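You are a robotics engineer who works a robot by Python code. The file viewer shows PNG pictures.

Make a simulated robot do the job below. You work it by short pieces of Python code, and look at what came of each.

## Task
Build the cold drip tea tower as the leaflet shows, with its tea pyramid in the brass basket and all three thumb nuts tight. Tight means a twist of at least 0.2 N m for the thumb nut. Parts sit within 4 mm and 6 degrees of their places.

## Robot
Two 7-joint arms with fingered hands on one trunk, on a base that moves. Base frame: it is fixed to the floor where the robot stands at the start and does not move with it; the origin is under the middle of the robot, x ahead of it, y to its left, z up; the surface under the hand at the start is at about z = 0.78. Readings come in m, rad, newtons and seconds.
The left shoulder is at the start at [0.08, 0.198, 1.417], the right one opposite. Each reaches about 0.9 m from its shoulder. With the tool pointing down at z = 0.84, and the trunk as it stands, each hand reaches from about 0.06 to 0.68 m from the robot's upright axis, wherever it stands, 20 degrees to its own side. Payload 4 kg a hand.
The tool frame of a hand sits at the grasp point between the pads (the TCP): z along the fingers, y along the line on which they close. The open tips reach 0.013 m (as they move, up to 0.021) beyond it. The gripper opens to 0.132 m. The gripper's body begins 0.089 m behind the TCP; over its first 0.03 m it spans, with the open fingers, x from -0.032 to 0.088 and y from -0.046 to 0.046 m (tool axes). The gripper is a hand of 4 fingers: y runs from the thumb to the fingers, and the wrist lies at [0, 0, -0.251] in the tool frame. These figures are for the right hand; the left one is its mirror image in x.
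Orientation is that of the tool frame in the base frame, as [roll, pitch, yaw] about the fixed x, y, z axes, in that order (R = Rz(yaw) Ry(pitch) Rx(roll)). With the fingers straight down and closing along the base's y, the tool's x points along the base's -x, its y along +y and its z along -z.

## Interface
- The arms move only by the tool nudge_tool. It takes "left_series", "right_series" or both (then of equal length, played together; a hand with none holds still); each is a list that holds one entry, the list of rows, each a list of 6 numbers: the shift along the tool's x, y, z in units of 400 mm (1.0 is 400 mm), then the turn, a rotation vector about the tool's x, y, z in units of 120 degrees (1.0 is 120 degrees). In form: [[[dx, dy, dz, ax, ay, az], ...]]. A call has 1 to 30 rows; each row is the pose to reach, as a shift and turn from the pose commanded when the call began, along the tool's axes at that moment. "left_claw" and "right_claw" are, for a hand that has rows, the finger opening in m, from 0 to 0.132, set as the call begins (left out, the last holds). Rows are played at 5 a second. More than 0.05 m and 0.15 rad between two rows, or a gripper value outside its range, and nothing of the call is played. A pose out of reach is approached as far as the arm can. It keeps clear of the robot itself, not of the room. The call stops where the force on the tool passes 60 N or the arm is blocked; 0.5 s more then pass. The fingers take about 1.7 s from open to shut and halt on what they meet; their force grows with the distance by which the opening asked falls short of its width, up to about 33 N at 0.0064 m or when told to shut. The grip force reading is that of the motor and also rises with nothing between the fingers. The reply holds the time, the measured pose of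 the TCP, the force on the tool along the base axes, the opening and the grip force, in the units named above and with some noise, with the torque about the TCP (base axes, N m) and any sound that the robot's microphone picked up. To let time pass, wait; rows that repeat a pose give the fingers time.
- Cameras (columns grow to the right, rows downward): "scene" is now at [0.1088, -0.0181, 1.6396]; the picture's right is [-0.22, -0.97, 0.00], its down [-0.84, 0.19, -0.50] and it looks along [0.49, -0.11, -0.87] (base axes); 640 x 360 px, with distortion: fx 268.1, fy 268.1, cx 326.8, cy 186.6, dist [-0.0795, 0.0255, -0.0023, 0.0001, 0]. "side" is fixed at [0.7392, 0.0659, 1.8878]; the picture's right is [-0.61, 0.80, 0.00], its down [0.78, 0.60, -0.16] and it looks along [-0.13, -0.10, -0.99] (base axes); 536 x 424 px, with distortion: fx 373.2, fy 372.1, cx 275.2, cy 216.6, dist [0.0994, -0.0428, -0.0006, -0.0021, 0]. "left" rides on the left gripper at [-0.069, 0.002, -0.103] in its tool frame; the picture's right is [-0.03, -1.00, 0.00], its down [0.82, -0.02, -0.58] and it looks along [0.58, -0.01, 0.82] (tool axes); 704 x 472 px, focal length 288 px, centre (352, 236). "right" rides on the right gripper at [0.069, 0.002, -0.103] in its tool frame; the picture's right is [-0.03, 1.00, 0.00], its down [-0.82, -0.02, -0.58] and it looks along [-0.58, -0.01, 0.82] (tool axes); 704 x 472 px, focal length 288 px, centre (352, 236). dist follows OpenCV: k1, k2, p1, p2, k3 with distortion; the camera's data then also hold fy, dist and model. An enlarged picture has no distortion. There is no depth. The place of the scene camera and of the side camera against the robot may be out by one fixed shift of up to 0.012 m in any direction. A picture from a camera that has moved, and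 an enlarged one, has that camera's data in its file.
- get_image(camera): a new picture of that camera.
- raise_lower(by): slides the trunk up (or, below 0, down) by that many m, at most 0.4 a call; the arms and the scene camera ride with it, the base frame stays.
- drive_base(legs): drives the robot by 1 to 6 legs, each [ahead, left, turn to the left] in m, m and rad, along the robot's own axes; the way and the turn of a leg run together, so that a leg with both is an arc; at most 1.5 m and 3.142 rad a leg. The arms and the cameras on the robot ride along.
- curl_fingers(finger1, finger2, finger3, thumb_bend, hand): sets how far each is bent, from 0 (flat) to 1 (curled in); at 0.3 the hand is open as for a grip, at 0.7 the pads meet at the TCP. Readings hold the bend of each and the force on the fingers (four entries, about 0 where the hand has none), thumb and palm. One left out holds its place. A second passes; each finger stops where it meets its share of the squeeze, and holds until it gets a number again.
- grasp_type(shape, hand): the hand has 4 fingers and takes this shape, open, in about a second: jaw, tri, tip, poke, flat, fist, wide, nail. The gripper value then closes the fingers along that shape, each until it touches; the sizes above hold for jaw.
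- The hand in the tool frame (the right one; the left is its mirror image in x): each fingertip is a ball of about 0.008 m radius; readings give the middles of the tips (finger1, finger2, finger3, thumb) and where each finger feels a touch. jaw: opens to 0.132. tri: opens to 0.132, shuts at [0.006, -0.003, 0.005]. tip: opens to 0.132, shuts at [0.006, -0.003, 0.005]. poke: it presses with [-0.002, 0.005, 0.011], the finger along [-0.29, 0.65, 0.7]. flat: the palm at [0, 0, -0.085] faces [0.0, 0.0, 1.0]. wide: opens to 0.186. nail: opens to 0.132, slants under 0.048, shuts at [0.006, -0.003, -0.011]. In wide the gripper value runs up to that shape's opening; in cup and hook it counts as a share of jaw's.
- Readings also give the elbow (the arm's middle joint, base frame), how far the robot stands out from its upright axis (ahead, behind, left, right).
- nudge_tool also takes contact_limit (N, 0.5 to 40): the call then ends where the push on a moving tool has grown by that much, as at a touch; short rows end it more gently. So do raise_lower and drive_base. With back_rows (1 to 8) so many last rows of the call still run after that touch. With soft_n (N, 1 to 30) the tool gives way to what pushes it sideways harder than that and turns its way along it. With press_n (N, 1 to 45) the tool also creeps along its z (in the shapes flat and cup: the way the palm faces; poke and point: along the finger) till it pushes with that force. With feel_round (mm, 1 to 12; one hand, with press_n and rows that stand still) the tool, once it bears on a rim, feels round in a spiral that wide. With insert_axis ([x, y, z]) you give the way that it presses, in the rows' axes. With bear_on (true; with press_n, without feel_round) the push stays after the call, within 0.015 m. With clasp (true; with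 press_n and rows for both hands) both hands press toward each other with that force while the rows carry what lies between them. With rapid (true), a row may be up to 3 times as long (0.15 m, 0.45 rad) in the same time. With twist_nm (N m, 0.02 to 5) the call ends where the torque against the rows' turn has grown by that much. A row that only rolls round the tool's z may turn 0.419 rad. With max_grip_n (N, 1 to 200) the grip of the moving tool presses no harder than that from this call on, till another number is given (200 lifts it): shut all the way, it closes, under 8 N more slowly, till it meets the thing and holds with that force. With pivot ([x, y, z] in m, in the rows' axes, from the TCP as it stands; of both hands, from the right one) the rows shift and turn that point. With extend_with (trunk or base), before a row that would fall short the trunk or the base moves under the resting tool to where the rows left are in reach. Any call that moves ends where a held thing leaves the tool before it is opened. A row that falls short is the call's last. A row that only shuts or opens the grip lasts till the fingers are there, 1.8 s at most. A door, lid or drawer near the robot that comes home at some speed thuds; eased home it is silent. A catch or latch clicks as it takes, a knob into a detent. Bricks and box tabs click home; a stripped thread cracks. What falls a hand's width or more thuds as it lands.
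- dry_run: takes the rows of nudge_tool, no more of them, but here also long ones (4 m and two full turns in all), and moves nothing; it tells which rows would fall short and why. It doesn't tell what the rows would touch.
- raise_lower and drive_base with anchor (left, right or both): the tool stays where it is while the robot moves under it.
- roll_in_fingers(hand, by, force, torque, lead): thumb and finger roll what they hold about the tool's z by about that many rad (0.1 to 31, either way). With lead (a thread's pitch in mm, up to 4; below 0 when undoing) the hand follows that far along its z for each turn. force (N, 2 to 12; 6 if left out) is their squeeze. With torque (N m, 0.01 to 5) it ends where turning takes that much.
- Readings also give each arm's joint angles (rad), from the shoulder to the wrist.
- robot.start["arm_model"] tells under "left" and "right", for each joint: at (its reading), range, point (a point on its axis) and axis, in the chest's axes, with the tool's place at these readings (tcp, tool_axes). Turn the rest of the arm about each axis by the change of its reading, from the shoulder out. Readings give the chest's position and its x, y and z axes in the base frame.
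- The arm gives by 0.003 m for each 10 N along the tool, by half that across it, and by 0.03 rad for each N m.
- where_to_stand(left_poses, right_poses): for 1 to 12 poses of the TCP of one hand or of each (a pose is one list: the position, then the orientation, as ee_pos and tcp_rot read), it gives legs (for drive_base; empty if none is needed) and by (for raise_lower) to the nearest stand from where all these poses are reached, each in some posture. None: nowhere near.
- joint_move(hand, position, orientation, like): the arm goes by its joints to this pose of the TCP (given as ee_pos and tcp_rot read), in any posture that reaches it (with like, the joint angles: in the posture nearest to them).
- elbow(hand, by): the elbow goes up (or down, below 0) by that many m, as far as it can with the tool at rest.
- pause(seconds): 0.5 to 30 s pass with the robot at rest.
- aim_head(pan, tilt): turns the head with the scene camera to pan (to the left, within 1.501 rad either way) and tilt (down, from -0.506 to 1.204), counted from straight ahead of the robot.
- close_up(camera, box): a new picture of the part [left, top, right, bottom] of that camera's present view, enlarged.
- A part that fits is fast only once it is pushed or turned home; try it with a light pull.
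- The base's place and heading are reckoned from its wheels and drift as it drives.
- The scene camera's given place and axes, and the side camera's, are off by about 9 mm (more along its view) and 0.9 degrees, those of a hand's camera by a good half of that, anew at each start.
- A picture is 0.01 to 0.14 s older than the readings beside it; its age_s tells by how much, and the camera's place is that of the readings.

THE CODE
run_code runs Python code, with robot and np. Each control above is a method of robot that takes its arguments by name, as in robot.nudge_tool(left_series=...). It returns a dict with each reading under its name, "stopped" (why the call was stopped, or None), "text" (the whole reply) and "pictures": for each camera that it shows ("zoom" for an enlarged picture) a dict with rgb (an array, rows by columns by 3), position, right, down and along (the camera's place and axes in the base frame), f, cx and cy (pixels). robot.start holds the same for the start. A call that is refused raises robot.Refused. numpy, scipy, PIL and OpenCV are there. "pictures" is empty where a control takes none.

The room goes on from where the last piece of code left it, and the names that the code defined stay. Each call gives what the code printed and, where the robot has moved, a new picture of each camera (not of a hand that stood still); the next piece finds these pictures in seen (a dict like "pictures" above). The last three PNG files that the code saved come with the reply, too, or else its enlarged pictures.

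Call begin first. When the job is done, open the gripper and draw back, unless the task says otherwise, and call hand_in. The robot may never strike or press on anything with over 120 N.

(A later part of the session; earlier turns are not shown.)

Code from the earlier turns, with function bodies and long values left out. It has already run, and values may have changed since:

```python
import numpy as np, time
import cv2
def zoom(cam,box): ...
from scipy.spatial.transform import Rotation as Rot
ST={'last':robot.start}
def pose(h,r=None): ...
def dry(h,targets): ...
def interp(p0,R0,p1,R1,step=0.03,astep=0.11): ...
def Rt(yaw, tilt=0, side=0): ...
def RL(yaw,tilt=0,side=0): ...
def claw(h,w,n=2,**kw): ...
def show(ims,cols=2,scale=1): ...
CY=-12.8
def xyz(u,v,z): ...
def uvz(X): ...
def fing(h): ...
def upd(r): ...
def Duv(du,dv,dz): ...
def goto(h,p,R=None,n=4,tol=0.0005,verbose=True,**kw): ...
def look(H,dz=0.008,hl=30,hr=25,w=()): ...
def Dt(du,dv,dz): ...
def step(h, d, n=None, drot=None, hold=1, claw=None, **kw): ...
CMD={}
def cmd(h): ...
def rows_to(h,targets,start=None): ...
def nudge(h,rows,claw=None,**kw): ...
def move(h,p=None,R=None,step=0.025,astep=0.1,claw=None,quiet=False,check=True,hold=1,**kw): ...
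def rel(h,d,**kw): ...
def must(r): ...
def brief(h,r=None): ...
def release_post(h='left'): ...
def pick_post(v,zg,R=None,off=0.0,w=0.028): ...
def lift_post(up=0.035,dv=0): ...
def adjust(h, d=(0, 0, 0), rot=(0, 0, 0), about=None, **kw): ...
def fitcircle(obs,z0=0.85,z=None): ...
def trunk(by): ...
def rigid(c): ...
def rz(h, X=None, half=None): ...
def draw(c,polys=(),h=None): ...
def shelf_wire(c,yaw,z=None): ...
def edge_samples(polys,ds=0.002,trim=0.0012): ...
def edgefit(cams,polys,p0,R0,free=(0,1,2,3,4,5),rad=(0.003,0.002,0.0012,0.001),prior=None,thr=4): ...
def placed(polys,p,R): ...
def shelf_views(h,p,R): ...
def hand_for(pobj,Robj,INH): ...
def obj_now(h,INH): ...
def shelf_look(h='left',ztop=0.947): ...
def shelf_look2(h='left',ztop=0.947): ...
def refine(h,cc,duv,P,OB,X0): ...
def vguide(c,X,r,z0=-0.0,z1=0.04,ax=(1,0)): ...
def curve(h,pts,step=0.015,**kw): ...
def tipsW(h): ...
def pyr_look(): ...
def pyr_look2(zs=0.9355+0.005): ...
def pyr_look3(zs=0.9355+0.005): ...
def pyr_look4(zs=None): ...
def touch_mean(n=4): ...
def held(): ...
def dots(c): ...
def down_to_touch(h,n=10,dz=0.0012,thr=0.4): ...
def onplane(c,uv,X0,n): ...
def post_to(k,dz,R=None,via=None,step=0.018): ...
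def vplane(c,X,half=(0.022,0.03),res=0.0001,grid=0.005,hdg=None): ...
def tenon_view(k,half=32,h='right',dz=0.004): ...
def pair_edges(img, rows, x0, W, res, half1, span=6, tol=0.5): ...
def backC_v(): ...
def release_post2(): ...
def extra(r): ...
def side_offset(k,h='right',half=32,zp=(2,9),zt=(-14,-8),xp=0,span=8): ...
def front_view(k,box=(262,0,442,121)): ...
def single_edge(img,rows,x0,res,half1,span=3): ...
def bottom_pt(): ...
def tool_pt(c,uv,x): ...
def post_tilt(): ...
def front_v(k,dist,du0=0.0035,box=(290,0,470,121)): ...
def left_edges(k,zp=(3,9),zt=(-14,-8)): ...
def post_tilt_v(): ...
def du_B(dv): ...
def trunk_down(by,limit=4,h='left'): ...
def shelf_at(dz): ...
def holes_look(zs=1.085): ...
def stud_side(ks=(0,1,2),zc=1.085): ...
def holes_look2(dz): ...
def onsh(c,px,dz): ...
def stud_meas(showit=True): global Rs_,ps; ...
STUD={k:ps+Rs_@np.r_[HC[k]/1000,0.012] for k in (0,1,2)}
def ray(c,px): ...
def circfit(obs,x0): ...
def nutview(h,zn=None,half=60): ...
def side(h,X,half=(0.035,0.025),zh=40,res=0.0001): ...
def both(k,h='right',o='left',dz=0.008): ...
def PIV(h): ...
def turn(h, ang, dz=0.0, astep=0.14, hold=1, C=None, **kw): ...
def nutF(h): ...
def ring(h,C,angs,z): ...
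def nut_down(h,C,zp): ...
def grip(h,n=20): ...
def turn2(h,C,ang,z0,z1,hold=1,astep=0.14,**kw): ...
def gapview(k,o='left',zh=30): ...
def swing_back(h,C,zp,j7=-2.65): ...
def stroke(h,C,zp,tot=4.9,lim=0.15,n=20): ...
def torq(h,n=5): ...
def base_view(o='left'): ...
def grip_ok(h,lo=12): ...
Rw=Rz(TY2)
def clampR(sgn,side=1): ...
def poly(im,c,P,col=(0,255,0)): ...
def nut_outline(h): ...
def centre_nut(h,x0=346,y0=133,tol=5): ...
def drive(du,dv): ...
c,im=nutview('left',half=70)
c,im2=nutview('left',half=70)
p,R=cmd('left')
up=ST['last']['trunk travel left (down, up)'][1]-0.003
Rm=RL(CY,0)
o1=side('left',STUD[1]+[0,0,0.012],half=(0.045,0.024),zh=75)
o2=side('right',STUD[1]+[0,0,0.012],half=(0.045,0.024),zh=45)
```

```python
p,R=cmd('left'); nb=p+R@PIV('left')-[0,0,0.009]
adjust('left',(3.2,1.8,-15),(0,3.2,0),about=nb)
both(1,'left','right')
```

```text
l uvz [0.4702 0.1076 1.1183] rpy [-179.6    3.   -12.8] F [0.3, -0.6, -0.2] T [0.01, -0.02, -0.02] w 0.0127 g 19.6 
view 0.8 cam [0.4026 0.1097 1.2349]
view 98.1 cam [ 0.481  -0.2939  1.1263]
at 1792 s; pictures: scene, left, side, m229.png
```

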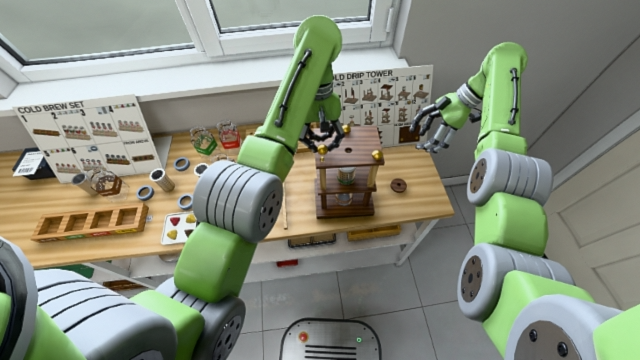

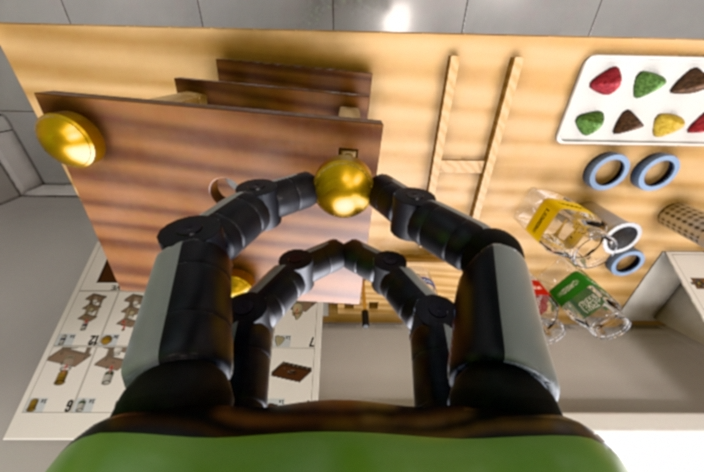

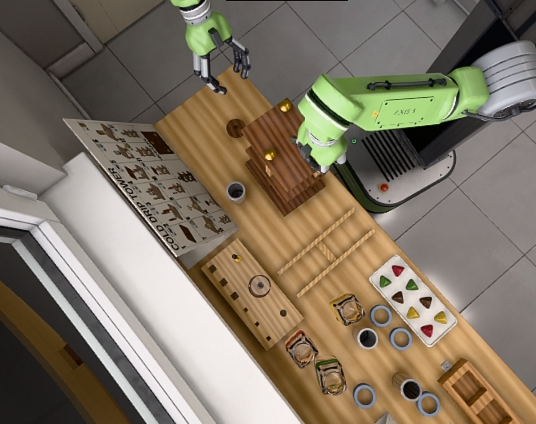

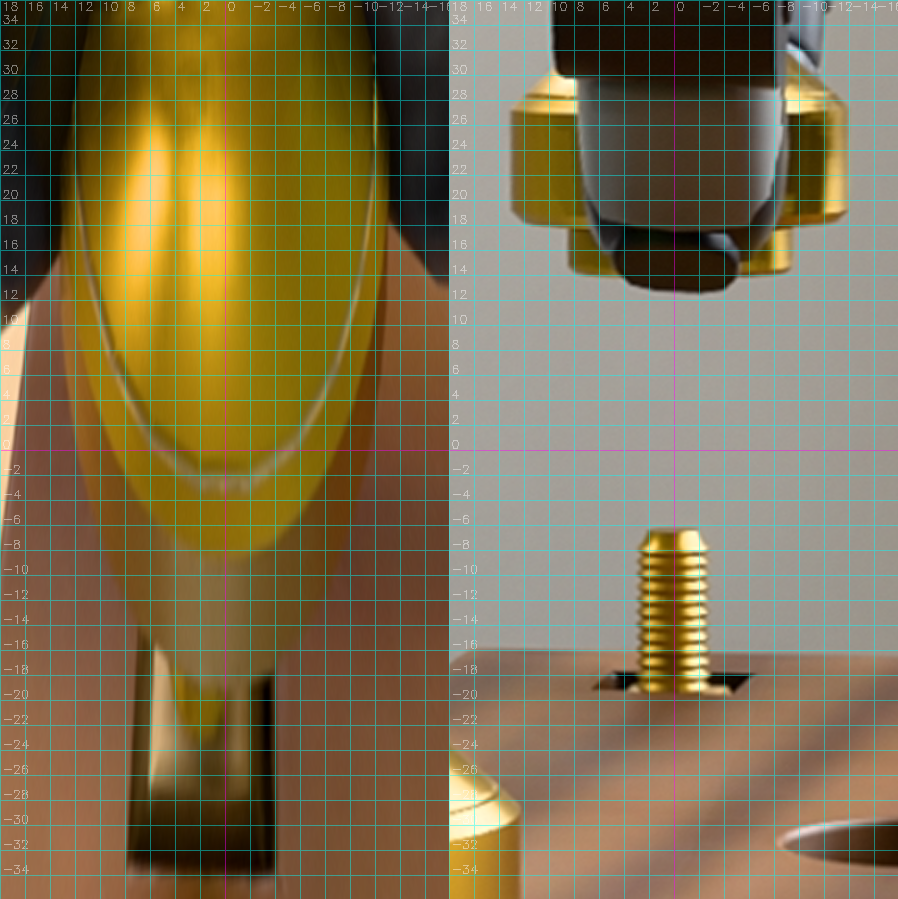

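```python
adjust('left',(-0.2,1.8,-2)); both(1,'left','right')
```

```text
l uvz [0.4696 0.1096 1.1147] rpy [-179.6    2.9  -12.8] F [-0.3, -0.6, -1.0] T [0.02, 0.04, -0.01] w 0.0127 g 20.3 
view -1.5 cam [0.4026 0.1115 1.2329]
view 98.1 cam [ 0.481  -0.2939  1.1263]
at 1793 s; pictures: scene, side, m230.png
```

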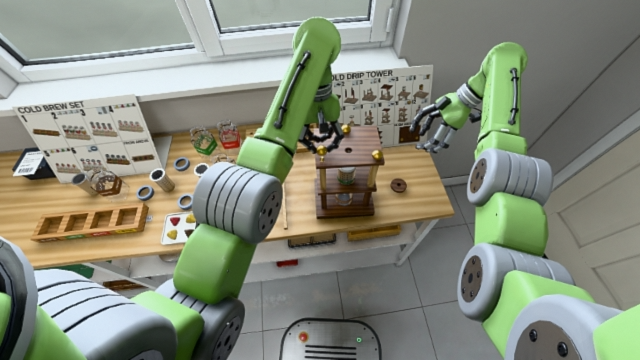

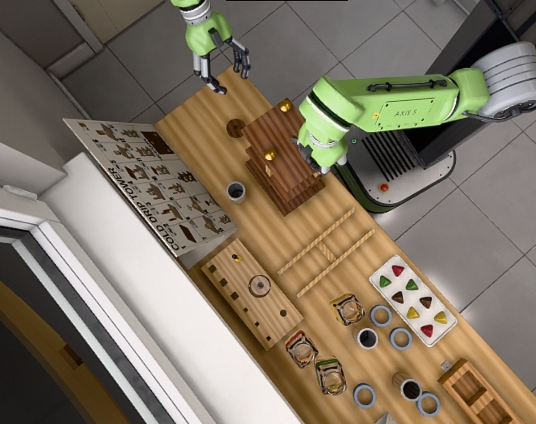

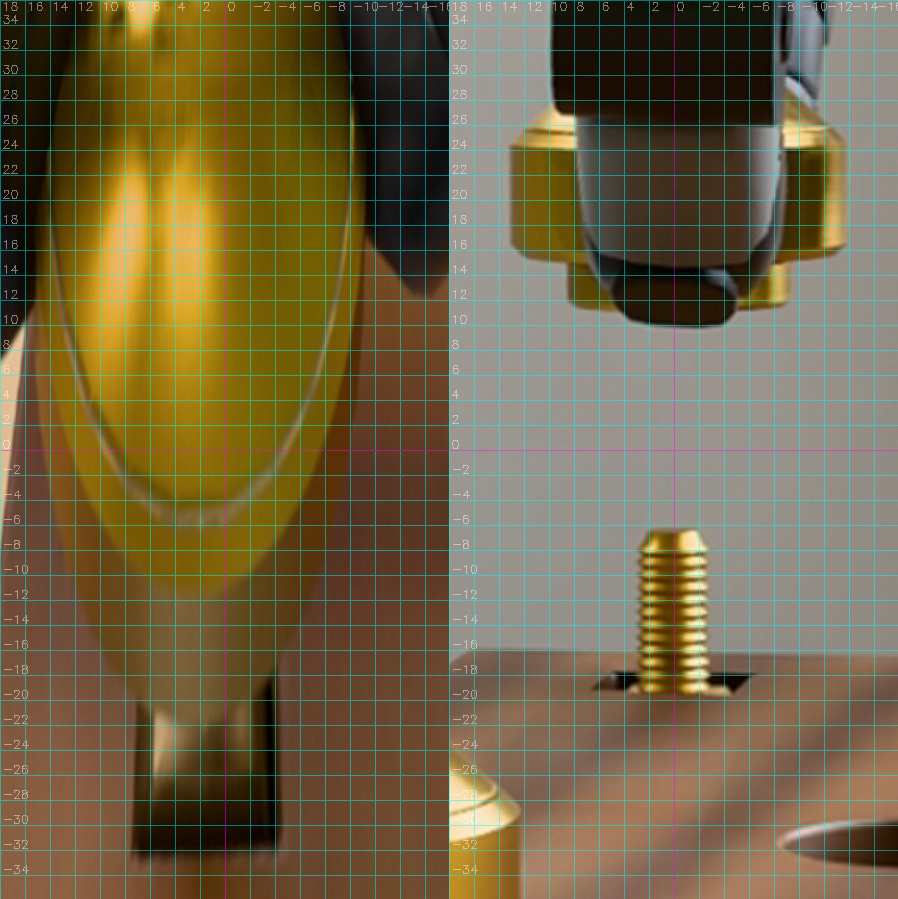

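```python
trunk_down(0.0265,2.5,'left'); nutF('left'); fing('left'); show([gapview(1,'right')],1)
```

```text
trunk: went down 25.7 mm None [-0.0445, 0.1747, 1.3897]
l uvz [0.47   0.1088 1.089 ] rpy [-179.8    2.9  -12.7] F [-0.7, 0.8, 0.9] T [0.0, 0.01, 0.01] w 0.0127 g 19.6 
  pinch at [0.4517 0.1081 1.0849] F [-0.35  0.43  0.87] T [-0.02  0.03 -0.01] T about nut -0.003 ff [18.5, 0.1, 0.1, 0.0, 18.5, 0.0] j7 -0.077
   w 0.0127 g 19.7 ff [18.5, 0.1, 0.1, 0.0, 18.5, 0.0] tips [[-0.0179, 0.0189, 0.0037], [0.0171, 0.0058, 0.0039], [0.0185, -0.0027, 0.0036], [-0.018, -0.0154, 0.004]] [('left_touch', [[-0.0174, 0.0137, 0.0037], None, None, [-0.019, -0.0109, 0.0033]])]
view 98.4 cam [ 0.4833 -0.2937  1.0997]
at 1795 s; pictures: scene, right, left, side, m231.png
```

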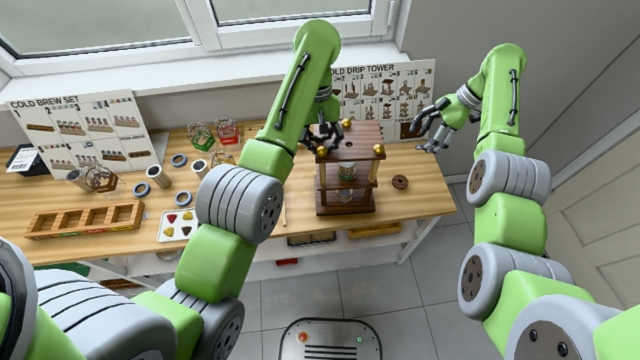

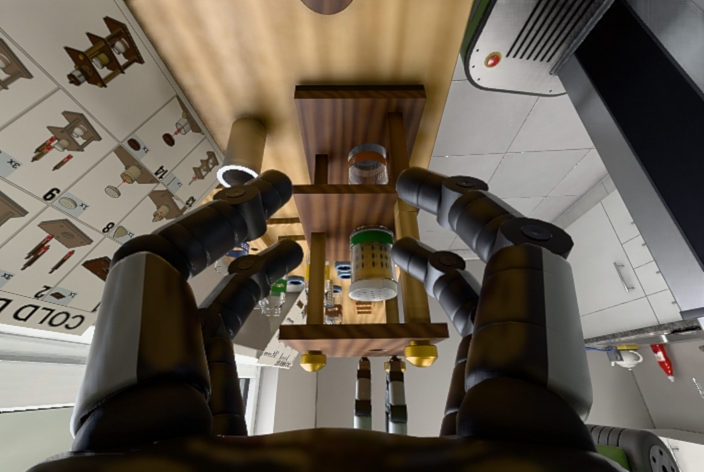

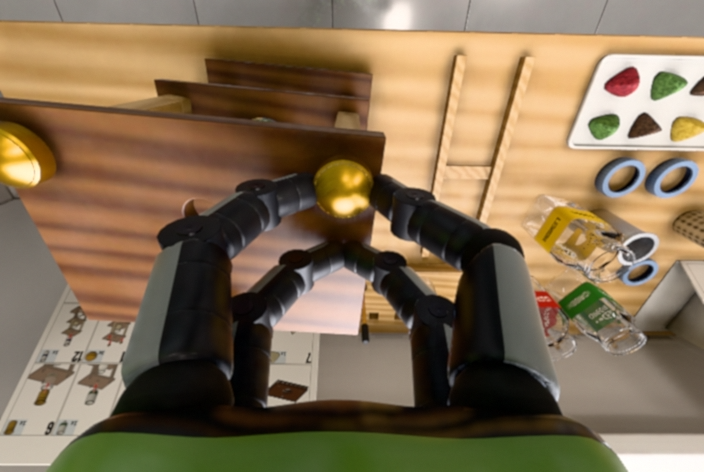

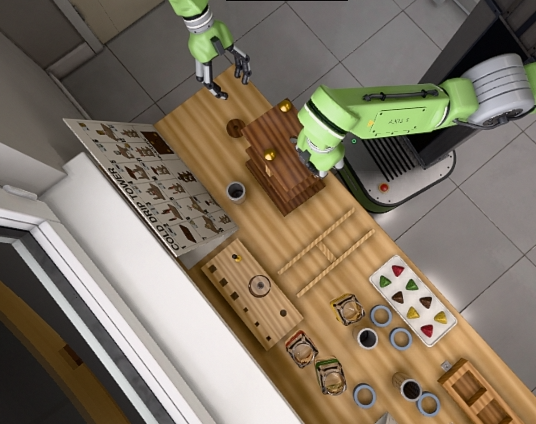

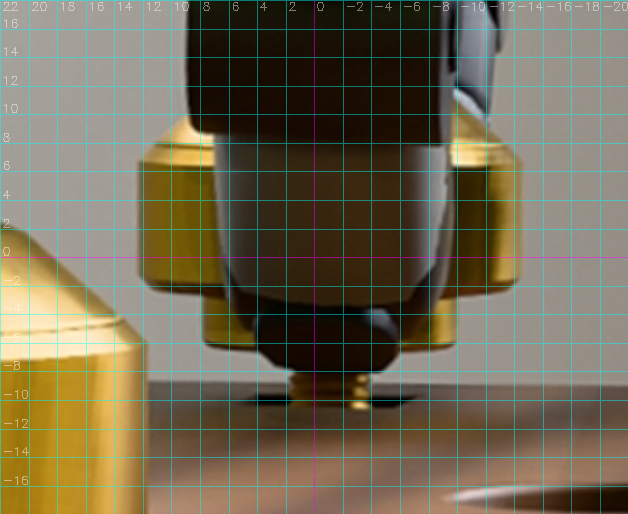

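```python
p,R=cmd('left'); CB=p+R@PIV('left'); print(uvz(CB))
r=turn('left',2.2,-0.0008,twist_nm=0.15); print(r['stopped']); nutF('left'); fing('left')
ims=[gapview(1,'right')]
def swing_back(h,C,zp,j7=2.6,topup=True):
    s=1 if h=='right' else -1
    claw(h,0.044,4)
    up=ST['last']['trunk travel left (down, up)'][1]-0.003
    if up>0.008 and topup: upd(robot.raise_lower(by=min(up,0.03))); CMD.clear()
    z=(cmd(h)[0]+cmd(h)[1]@PIV(h))[2]
    a=-j7-s*ST['last'][h+'_joint angles'][6]
    turn2(h,C,a/2,max(z,zp+0.002),zp+0.006,hold=0)
    a=-j7-s*ST['last'][h+'_joint angles'][6]
    turn2(h,C,a,zp+0.006,zp+0.004,hold=0)
    nut_down(h,C,zp)
swing_back('left',CB,1.0840,2.5); print(ST['last']['left_joint angles'],ST['last']['chest position']); fing('left')
ims+=[nutview('left',half=70)[1],gapview(1,'right')]; show(ims,2)
```

```text
[0.4517 0.1081 1.0849]
None
  pinch at [0.4511 0.1093 1.0832] F [-0.85 -1.04  0.28] T [0.   0.02 0.  ] T about nut 0.003 ff [18.3, 0.0, 0.0, 0.1, 18.8, 0.0] j7 -2.162
   w 0.0127 g 20.4 ff [18.3, 0.0, 0.0, 0.1, 18.8, 0.0] tips [[-0.0179, 0.0189, 0.0037], [0.0171, 0.0058, 0.0039], [0.0185, -0.0027, 0.0036], [-0.018, -0.0154, 0.004]] [('left_touch', [[-0.0174, 0.0136, 0.0043], None, None, [-0.0175, -0.0117, 0.0041]])]
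view 98.4 cam [ 0.4833 -0.2937  1.0997]
[-0.332, -0.035, 1.686, 0.211, 0.89, -2.37, 2.56] [-0.0425, 0.1748, 1.4062]
   w 0.0452 g 0.0 ff [0.0, 0.0, 0.0, 0.0, 0.0, 0.0] tips [[-0.018, 0.0305, 0.0048], [0.018, 0.0296, 0.0052], [0.0185, -0.0295, 0.0056], [-0.0176, -0.0298, 0.0048]] []
view 98.3 cam [ 0.4825 -0.2947  1.1246]
at 1812 s; pictures: scene, right, left, side, m232.png
```

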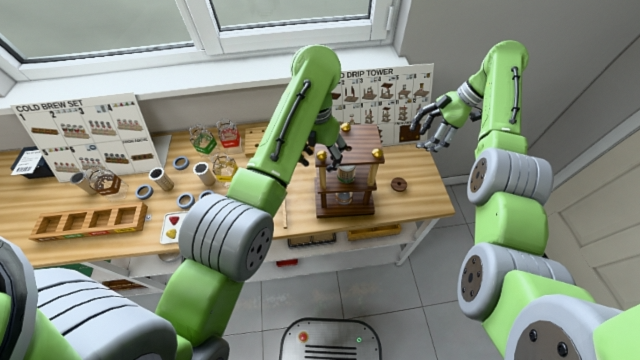

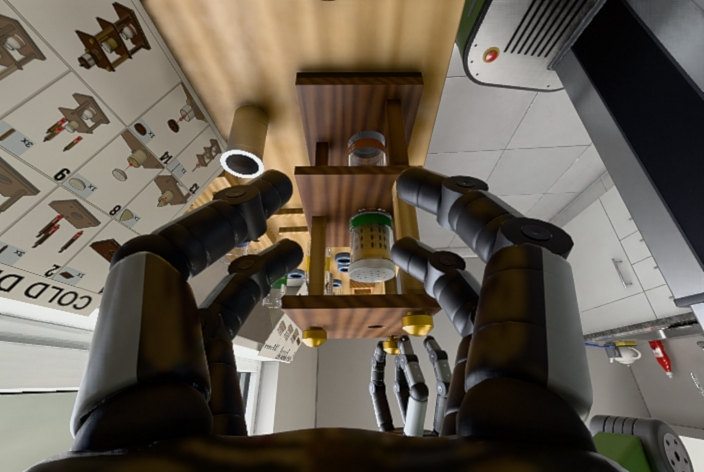

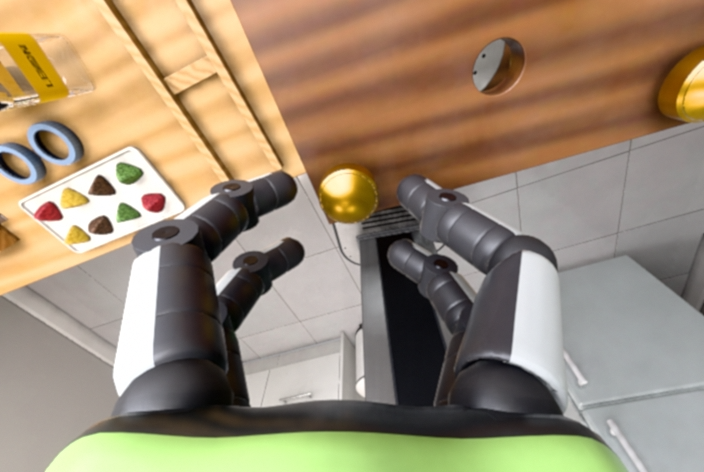

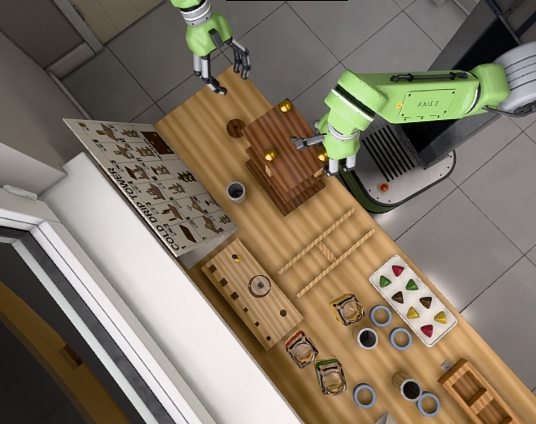

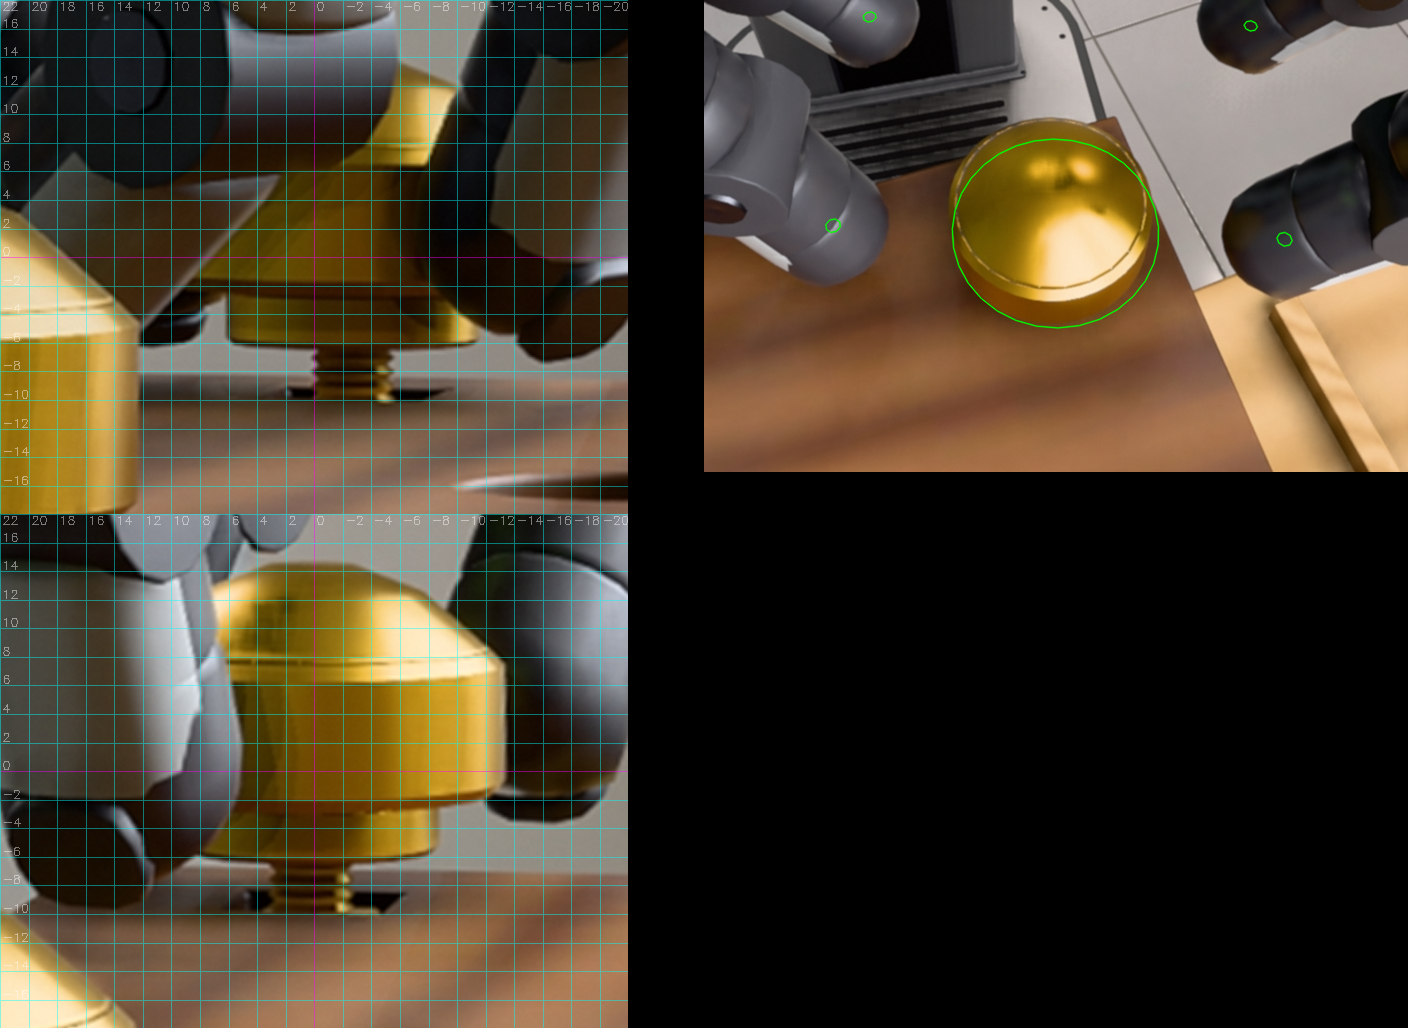

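```python
def nut_outline(h):
    c,im=nutview(h,half=70); a=cv2.GaussianBlur(c['rgb'],(0,0),1.2).astype(float)
    m=((a[...,2]<0.33*a[...,0])&(a[...,1]>0.62*a[...,0])&(a[...,0]>70))
    m=m.astype(np.uint8); m[:60]=0; m[400:]=0; m[:,:200]=0; m[:,500:]=0
    m=cv2.morphologyEx(cv2.morphologyEx(m,cv2.MORPH_CLOSE,np.ones((7,7),np.uint8)),cv2.MORPH_OPEN,np.ones((5,5),np.uint8))
    n,lab,st,ce=cv2.connectedComponentsWithStats(m); j=1+np.argmax(st[1:,4]); x,y,w,hh=st[j,:4]
    cv2.rectangle(im,(int(x),int(y)),(int(x+w),int(y+hh)),(0,0,255),1)
    return x+w/2,y,w,im
def centre_nut(h,tol=6):
    x0,y0,w0=(346,133,214) if h=='right' else (356,143,203); ok=False
    for i in range(5):
        x,y,w,im=nut_outline(h); print('   outline',x,y,w)
        if abs(w-w0)>14: print('bad outline'); break
        if abs(x-x0)<=tol+3 and abs(y-y0)<=tol: ok=True; break
        p,R=cmd(h); fw=-R[:,0] if h=='right' else R[:,0]; lf=np.cross([0,0,1],fw)
        move(h,p+0.8*(fw*(y0-y)/7.1+lf*(x0-x)/7.6)/1000,R,step=0.003,check=False,hold=2,quiet=True)
    return ok,im
ok,im=centre_nut('left'); p,R=cmd('left'); print(ok,uvz(p+R@PIV('left')),uvz(pose('left')[0]+R@PIV('left'))); show([im],1)
```

```text
outline 348.0 123 210
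   outline 361.0 140 218
bad outline
False [0.4493 0.108  1.084 ] [0.4477 0.1074 1.0853]
at 1813 s; pictures: scene, left, side, m233.png
```

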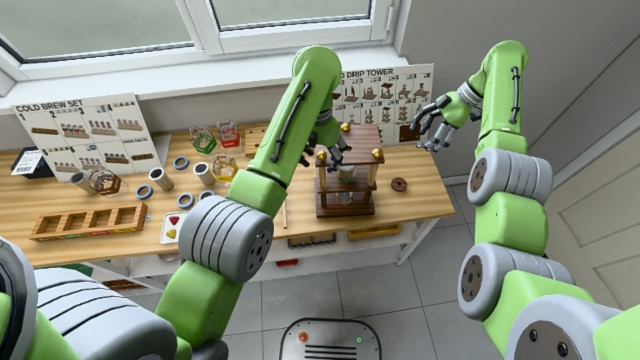

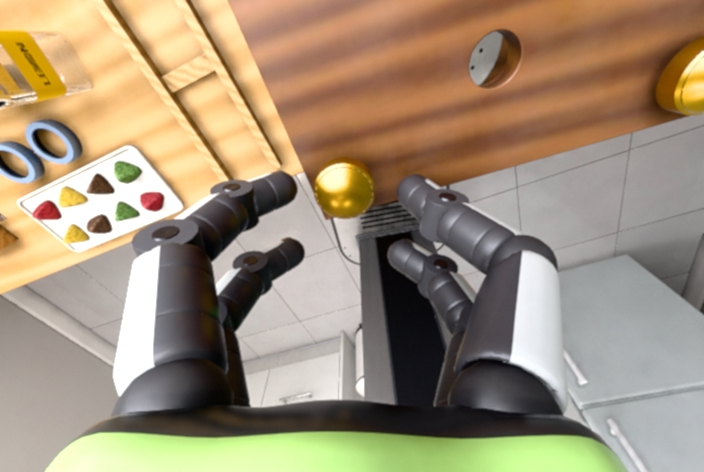

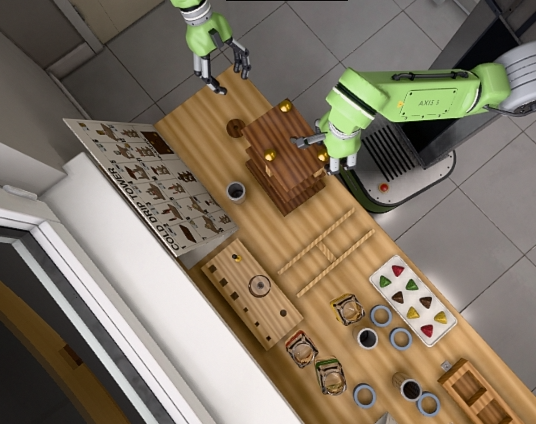

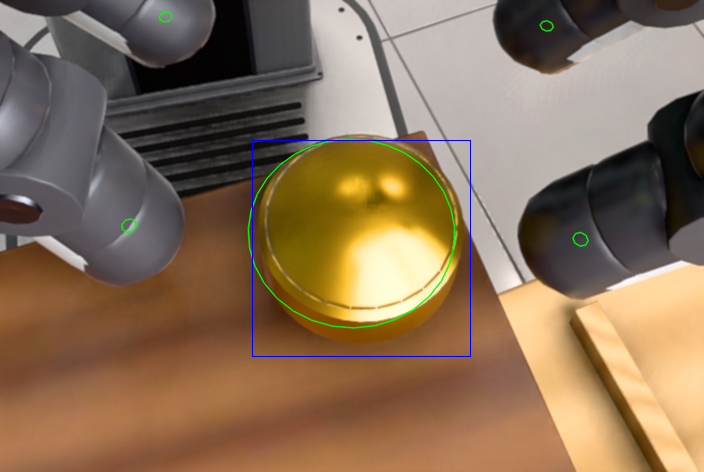

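```python
CB=xyz(0.4494,0.1080,1.084)
def stroke(h,C,zp,tot=4.8,lim=0.12,n=20):
    grip(h,n)
    if not grip_ok(h,6): fing(h); print('BAD GRIP'); return 'bad'
    for i in range(2):
        r=turn2(h,C,tot/2,zp-0.0004*i,zp-0.0004*(i+1),twist_nm=lim); print('   ',r['stopped']); nutF(h)
        if r['stopped']: return 'stop'
        if not grip_ok(h,5): fing(h); print('BAD GRIP'); return 'bad'
    return None
st=stroke('left',CB,1.084); ims=[gapview(1,'right')]
if not st:
    swing_back('left',CB,1.0838,2.5); ims.append(nutview('left',half=70)[1])
    x,y,w,im=nut_outline('left'); print(x,y,w)
    if abs(x-358)<16 and abs(y-141)<14: st=stroke('left',CB,1.0838); ims.append(gapview(1,'right'))
print(ST['last']['left_joint angles'],ST['last']['chest position']); show(ims,2)
```

```text
pinch at [0.4495 0.1081 1.0853] F [ 0.32 -0.05  0.07] T [ 0.01  0.   -0.01] T about nut -0.012 ff [17.3, 0.0, 0.0, 0.1, 17.4, 0.0] j7 2.569
    None
  pinch at [0.4511 0.1083 1.0829] F [-0.31  0.37  0.14] T [0.05 0.   0.03] T about nut 0.038 ff [17.1, 0.0, 0.0, 0.1, 17.7, 0.0] j7 0.305
    None
  pinch at [0.4485 0.108  1.0844] F [ 0.19 -0.74  0.43] T [0.03 0.05 0.01] T about nut 0.021 ff [17.8, 0.0, 0.0, 0.0, 18.7, 0.1] j7 -2.007
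view 98.3 cam [ 0.4825 -0.2947  1.1246]
354.0 129 214
  pinch at [0.4494 0.1078 1.0828] F [ 0.19 -0.29  0.2 ] T [0.01 0.04 0.01] T about nut 0.012 ff [16.5, 0.0, 0.0, 0.0, 16.7, 0.1] j7 2.557
    None
  pinch at [0.4495 0.1071 1.082 ] F [0.19 0.79 0.17] T [ 0.   -0.03  0.03] T about nut 0.044 ff [16.7, 0.0, 0.0, 0.0, 17.4, 0.0] j7 0.288
    None
  pinch at [0.4499 0.1074 1.0826] F [0.09 0.55 0.02] T [-0.01  0.02  0.03] T about nut 0.025 ff [17.2, 0.0, 0.0, 0.1, 16.8, 0.0] j7 -2.023
view 98.3 cam [ 0.4825 -0.2947  1.1246]
[-0.368, 0.082, 1.204, 0.702, 1.084, -2.623, -2.023] [-0.0438, 0.1745, 1.4296]
at 1848 s; pictures: scene, left, side, m234.png
```

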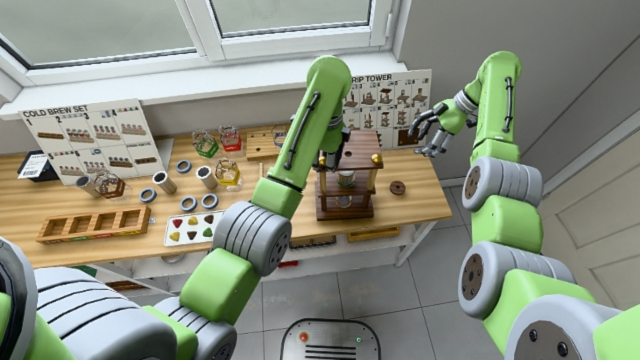

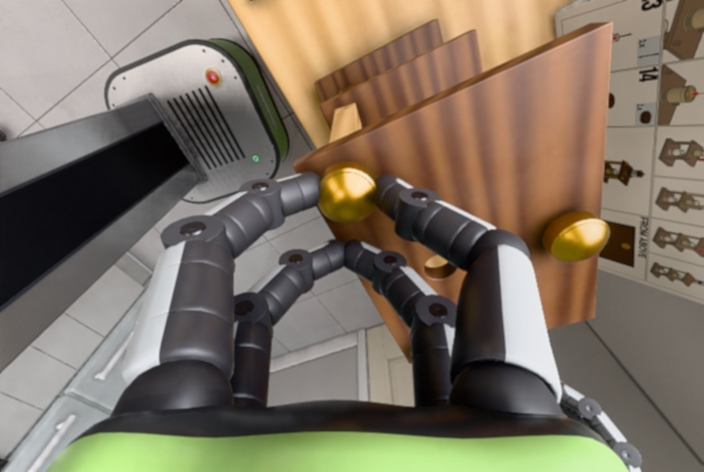

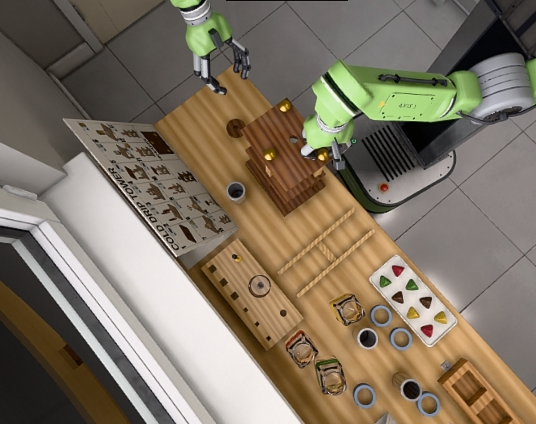

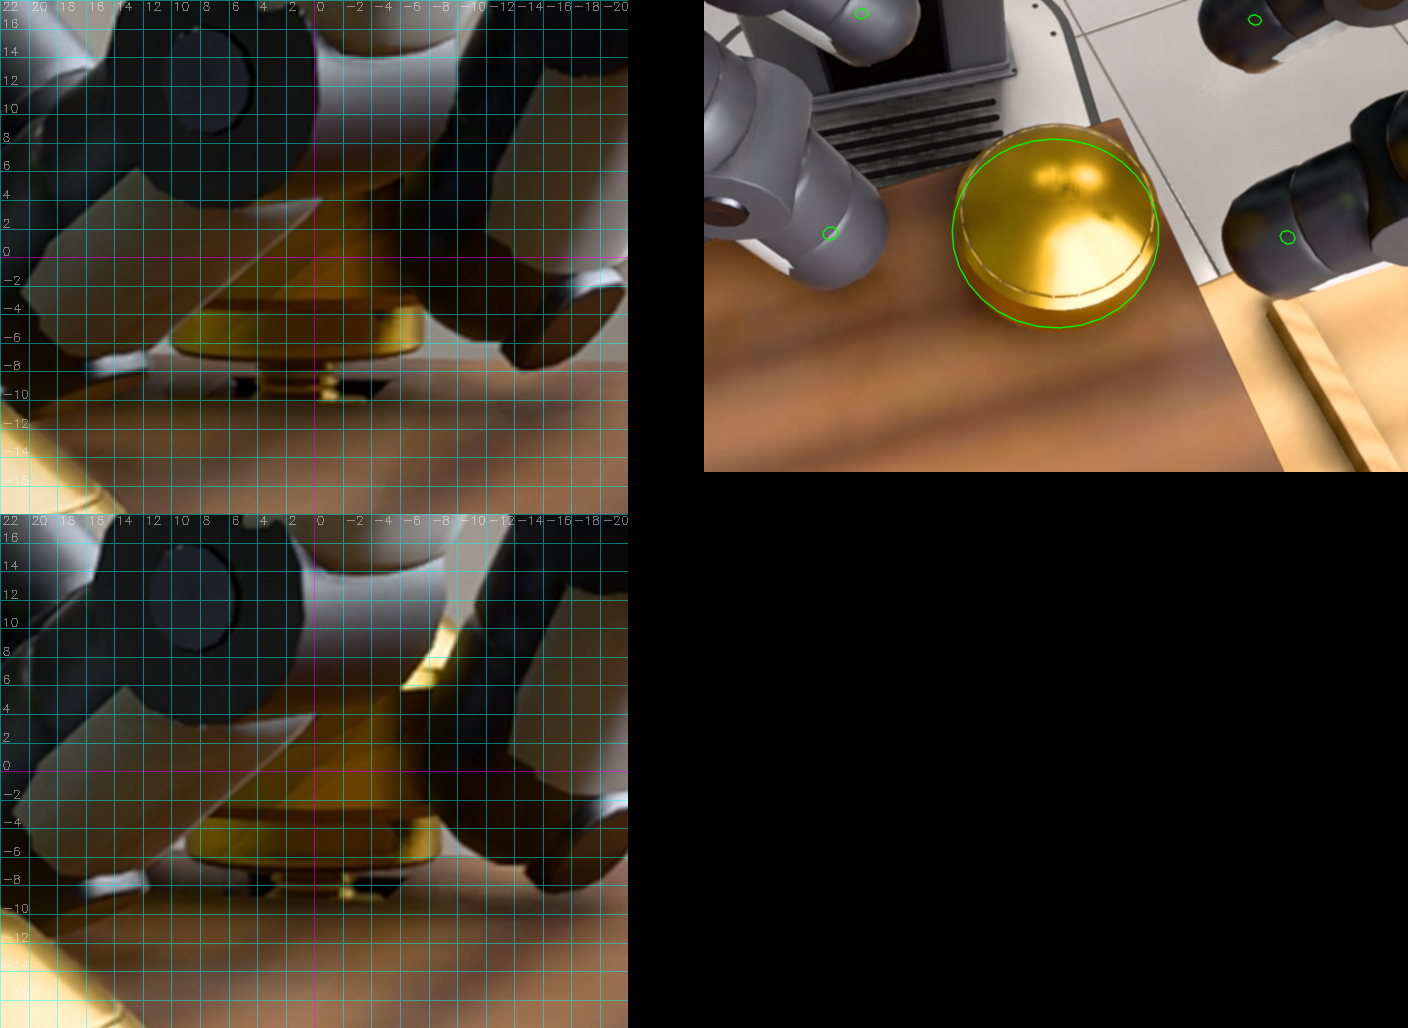

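```python
ims=[]; CB=xyz(0.4488,0.1078,1.084)
for it,zp in enumerate((1.0834,1.0830)):
    swing_back('left',CB,zp,2.5)
    x,y,w,im=nut_outline('left'); print(x,y,w,ST['last']['left_finger forces']); ims.append(im)
    if not(abs(x-358)<18 and abs(y-141)<16): print('off centre'); break
    st=stroke('left',CB,zp); ims.append(gapview(1,'right'))
    if st: break
print(ST['last']['left_joint angles'],ST['last']['chest position']); show(ims,2)
```

```text
349.0 141 216 [0.0, 0.0, 0.0, 0.0, 0.0, 0.1]
  pinch at [0.4494 0.1086 1.0841] F [ 0.3   0.19 -0.04] T [ 0.01  0.03 -0.03] T about nut -0.036 ff [17.7, 0.0, 0.0, 0.0, 17.7, 0.0] j7 2.562
    None
  pinch at [0.4505 0.1068 1.0834] F [-0.57 -0.14 -0.1 ] T [-0.02 -0.02  0.  ] T about nut -0.001 ff [18.0, 0.0, 0.1, 0.1, 18.0, 0.0] j7 0.29
    None
  pinch at [0.4484 0.1069 1.0833] F [0.71 0.37 0.4 ] T [-0.02 -0.02  0.04] T about nut 0.046 ff [18.5, 0.0, 0.0, 0.1, 18.3, 0.0] j7 -2.016
view 98.3 cam [ 0.4825 -0.2947  1.1246]
351.5 139 211 [0.0, 0.1, 0.0, 0.0, 0.0, 0.0]
  pinch at [0.4485 0.1086 1.081 ] F [-0.37  0.17  0.27] T [ 0.03  0.04 -0.01] T about nut -0.009 ff [17.0, 0.0, 0.0, 0.1, 17.3, 0.1] j7 2.56
    None
  pinch at [0.4506 0.1081 1.0815] F [-0.05  0.02  0.09] T [ 0.    0.   -0.01] T about nut -0.010 ff [17.3, 0.0, 0.1, 0.0, 17.4, 0.0] j7 0.281
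    None
  pinch at [0.4481 0.1085 1.083 ] F [ 0.06 -0.72 -0.88] T [-0.06  0.04  0.  ] T about nut 0.009 ff [16.6, 0.1, 0.0, 0.0, 17.6, 0.0] j7 -2.016
view 98.3 cam [ 0.4825 -0.2947  1.1246]
[-0.368, 0.073, 1.215, 0.7, 1.089, -2.628, -2.016] [-0.0425, 0.174, 1.431]
at 1895 s; pictures: scene, side, m235.png
```

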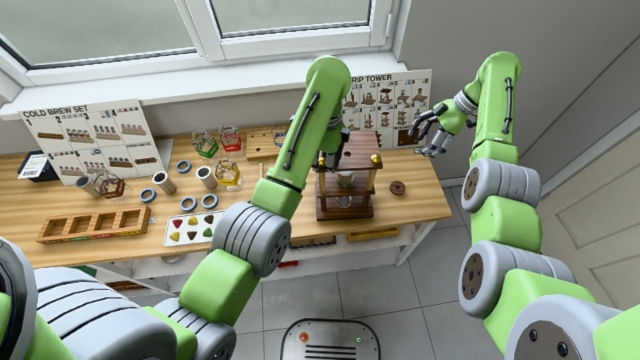

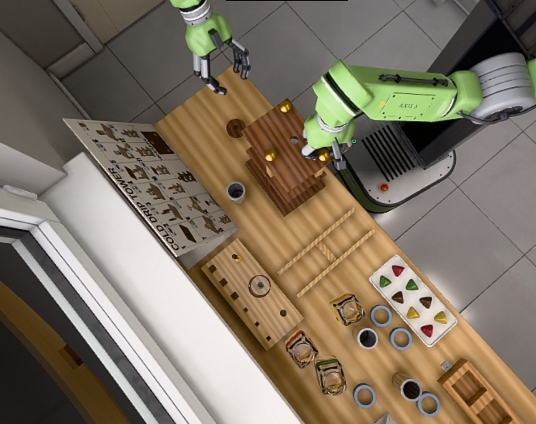

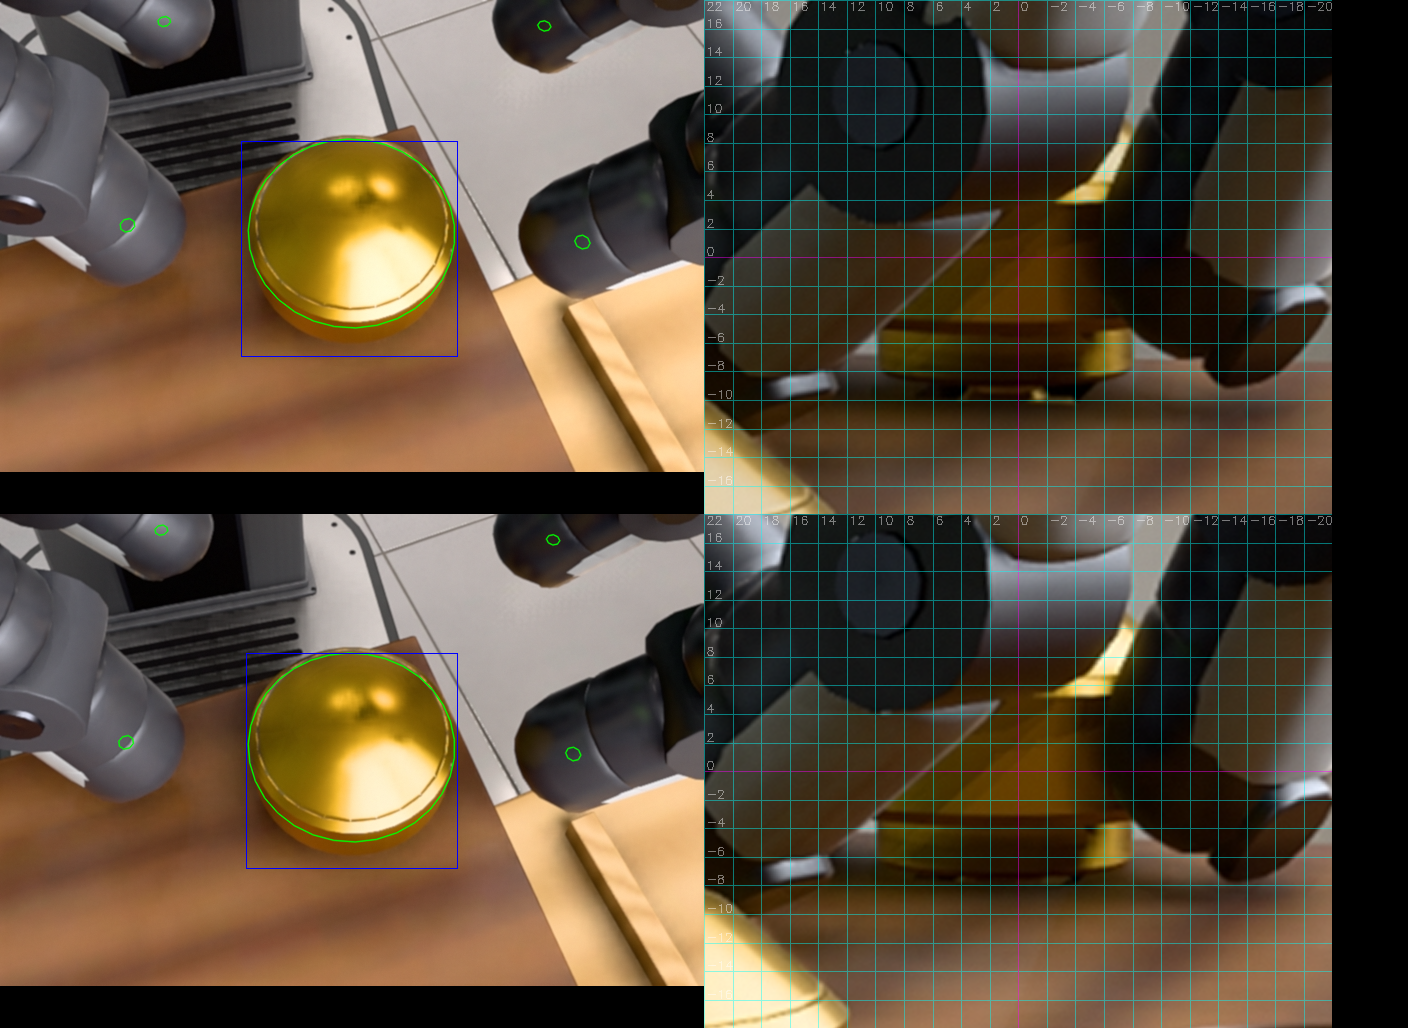

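```python
swing_back('left',CB,1.089,1.6); brief('left'); print(ST['last']['left_joint angles'])
def clampRR(beta):
    z=Rw@np.array([np.sin(np.radians(beta)),np.cos(np.radians(beta)),0]); x=Rw@np.array([-np.cos(np.radians(beta)),np.sin(np.radians(beta)),0]); return np.column_stack([x,np.cross(z,x),z])
ctr=CB-Rw@np.array([-0.028,0.072,0]); print(uvz(ctr))
PR=np.r_[ctr[:2],1.0665]+Rw@np.array([0.035,-0.074,0])
p0,R0=cmd('right')
for beta in (15,22,30):
    Rc=clampRR(beta); W=interp(p0,R0,PR-Rc[:,2]*0.11,Rc,0.05,0.2)+[(PR,Rc)]
    print(beta,np.degrees(Rot.from_matrix(R0.T@Rc).magnitude()).round(),dry('right',W))
```

```text
l uvz [0.4422 0.1257 1.0938] rpy [179.7  -0.2  90.5] F [-0.1, -0.2, -0.3] T [-0.02, 0.01, -0.01] w 0.0448 g 0.1 
[-0.307, -0.023, 1.618, 0.305, 0.927, -2.431, 1.644]
[0.473  0.0344 1.084 ]
15 113.0 right hand would fall short: row 3, 4, 5, 6, 7, 8, 9, 10, 11 (row 3: the arm is stretched; short by 0.001 m and 0.052 rad; another posture of the arm reaches the last pose; with extend_with the robot looks for a place from which the rows are in reach)
22 117.0 right hand would fall short: row 5, 6, 7, 8 (row 5: the arm is stretched; short by 0.003 m and 0.14 rad; another posture of the arm reaches the last pose; with extend_with the robot looks for a place from which the rows are in reach)
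30 122.0 every row is in reach
at 1904 s; pictures: scene, left, side
```

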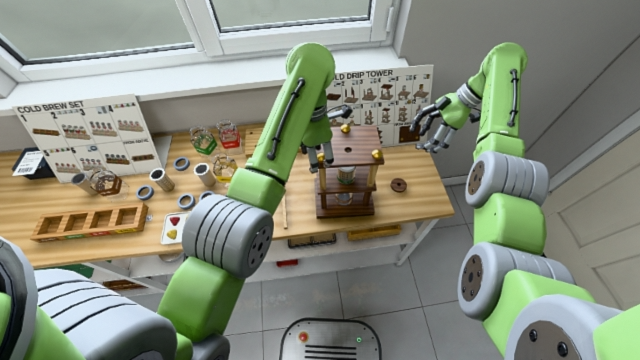

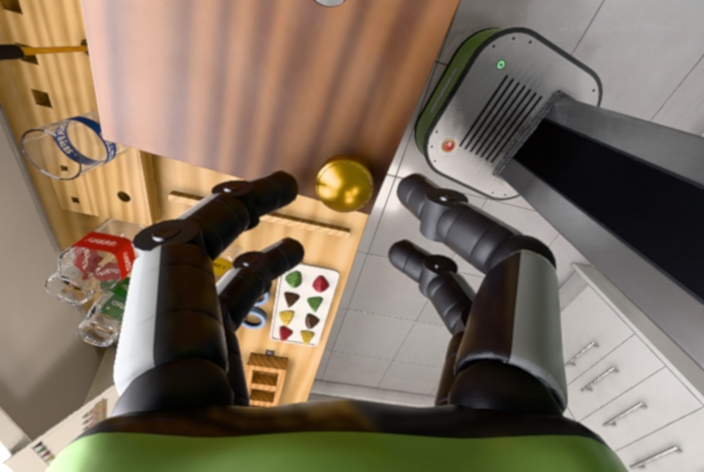

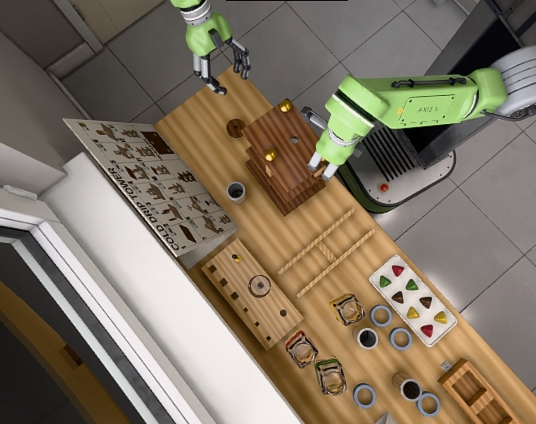

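```python
Rc=clampRR(30); claw('right',0.05,2,max_grip_n=10)
move('right',PR-Rc[:,2]*0.12,Rc,astep=0.1)
move('right',PR-Rc[:,2]*0.045,Rc,step=0.01,hold=2)
polys=[np.array([np.r_[ctr[:2],z]+Rw@np.array([a,b,0]) for a,b in((-0.048,0.09),(0.085,0.09),(0.085,-0.09),(-0.048,-0.09))]) for z in(1.0725,1.0605)]
show([draw(rz('right'),polys),zoom('side',[205,45,345,185])['rgb']],2)
```

```text
r uvz [ 0.4396 -0.1392  1.0672] rpy [ 90.    0.2 134.4] F [0.0, -0.8, -1.2] T [-0.01, 0.02, 0.02] w 0.0499 g 0.0 
r uvz [ 0.4791 -0.0784  1.0668] rpy [ 90.1   0.3 134.2] F [-0.4, -0.4, 0.7] T [0.0, -0.05, 0.03] w 0.0499 g 0.1
at 1913 s; pictures: scene, right, side, m236.png
```

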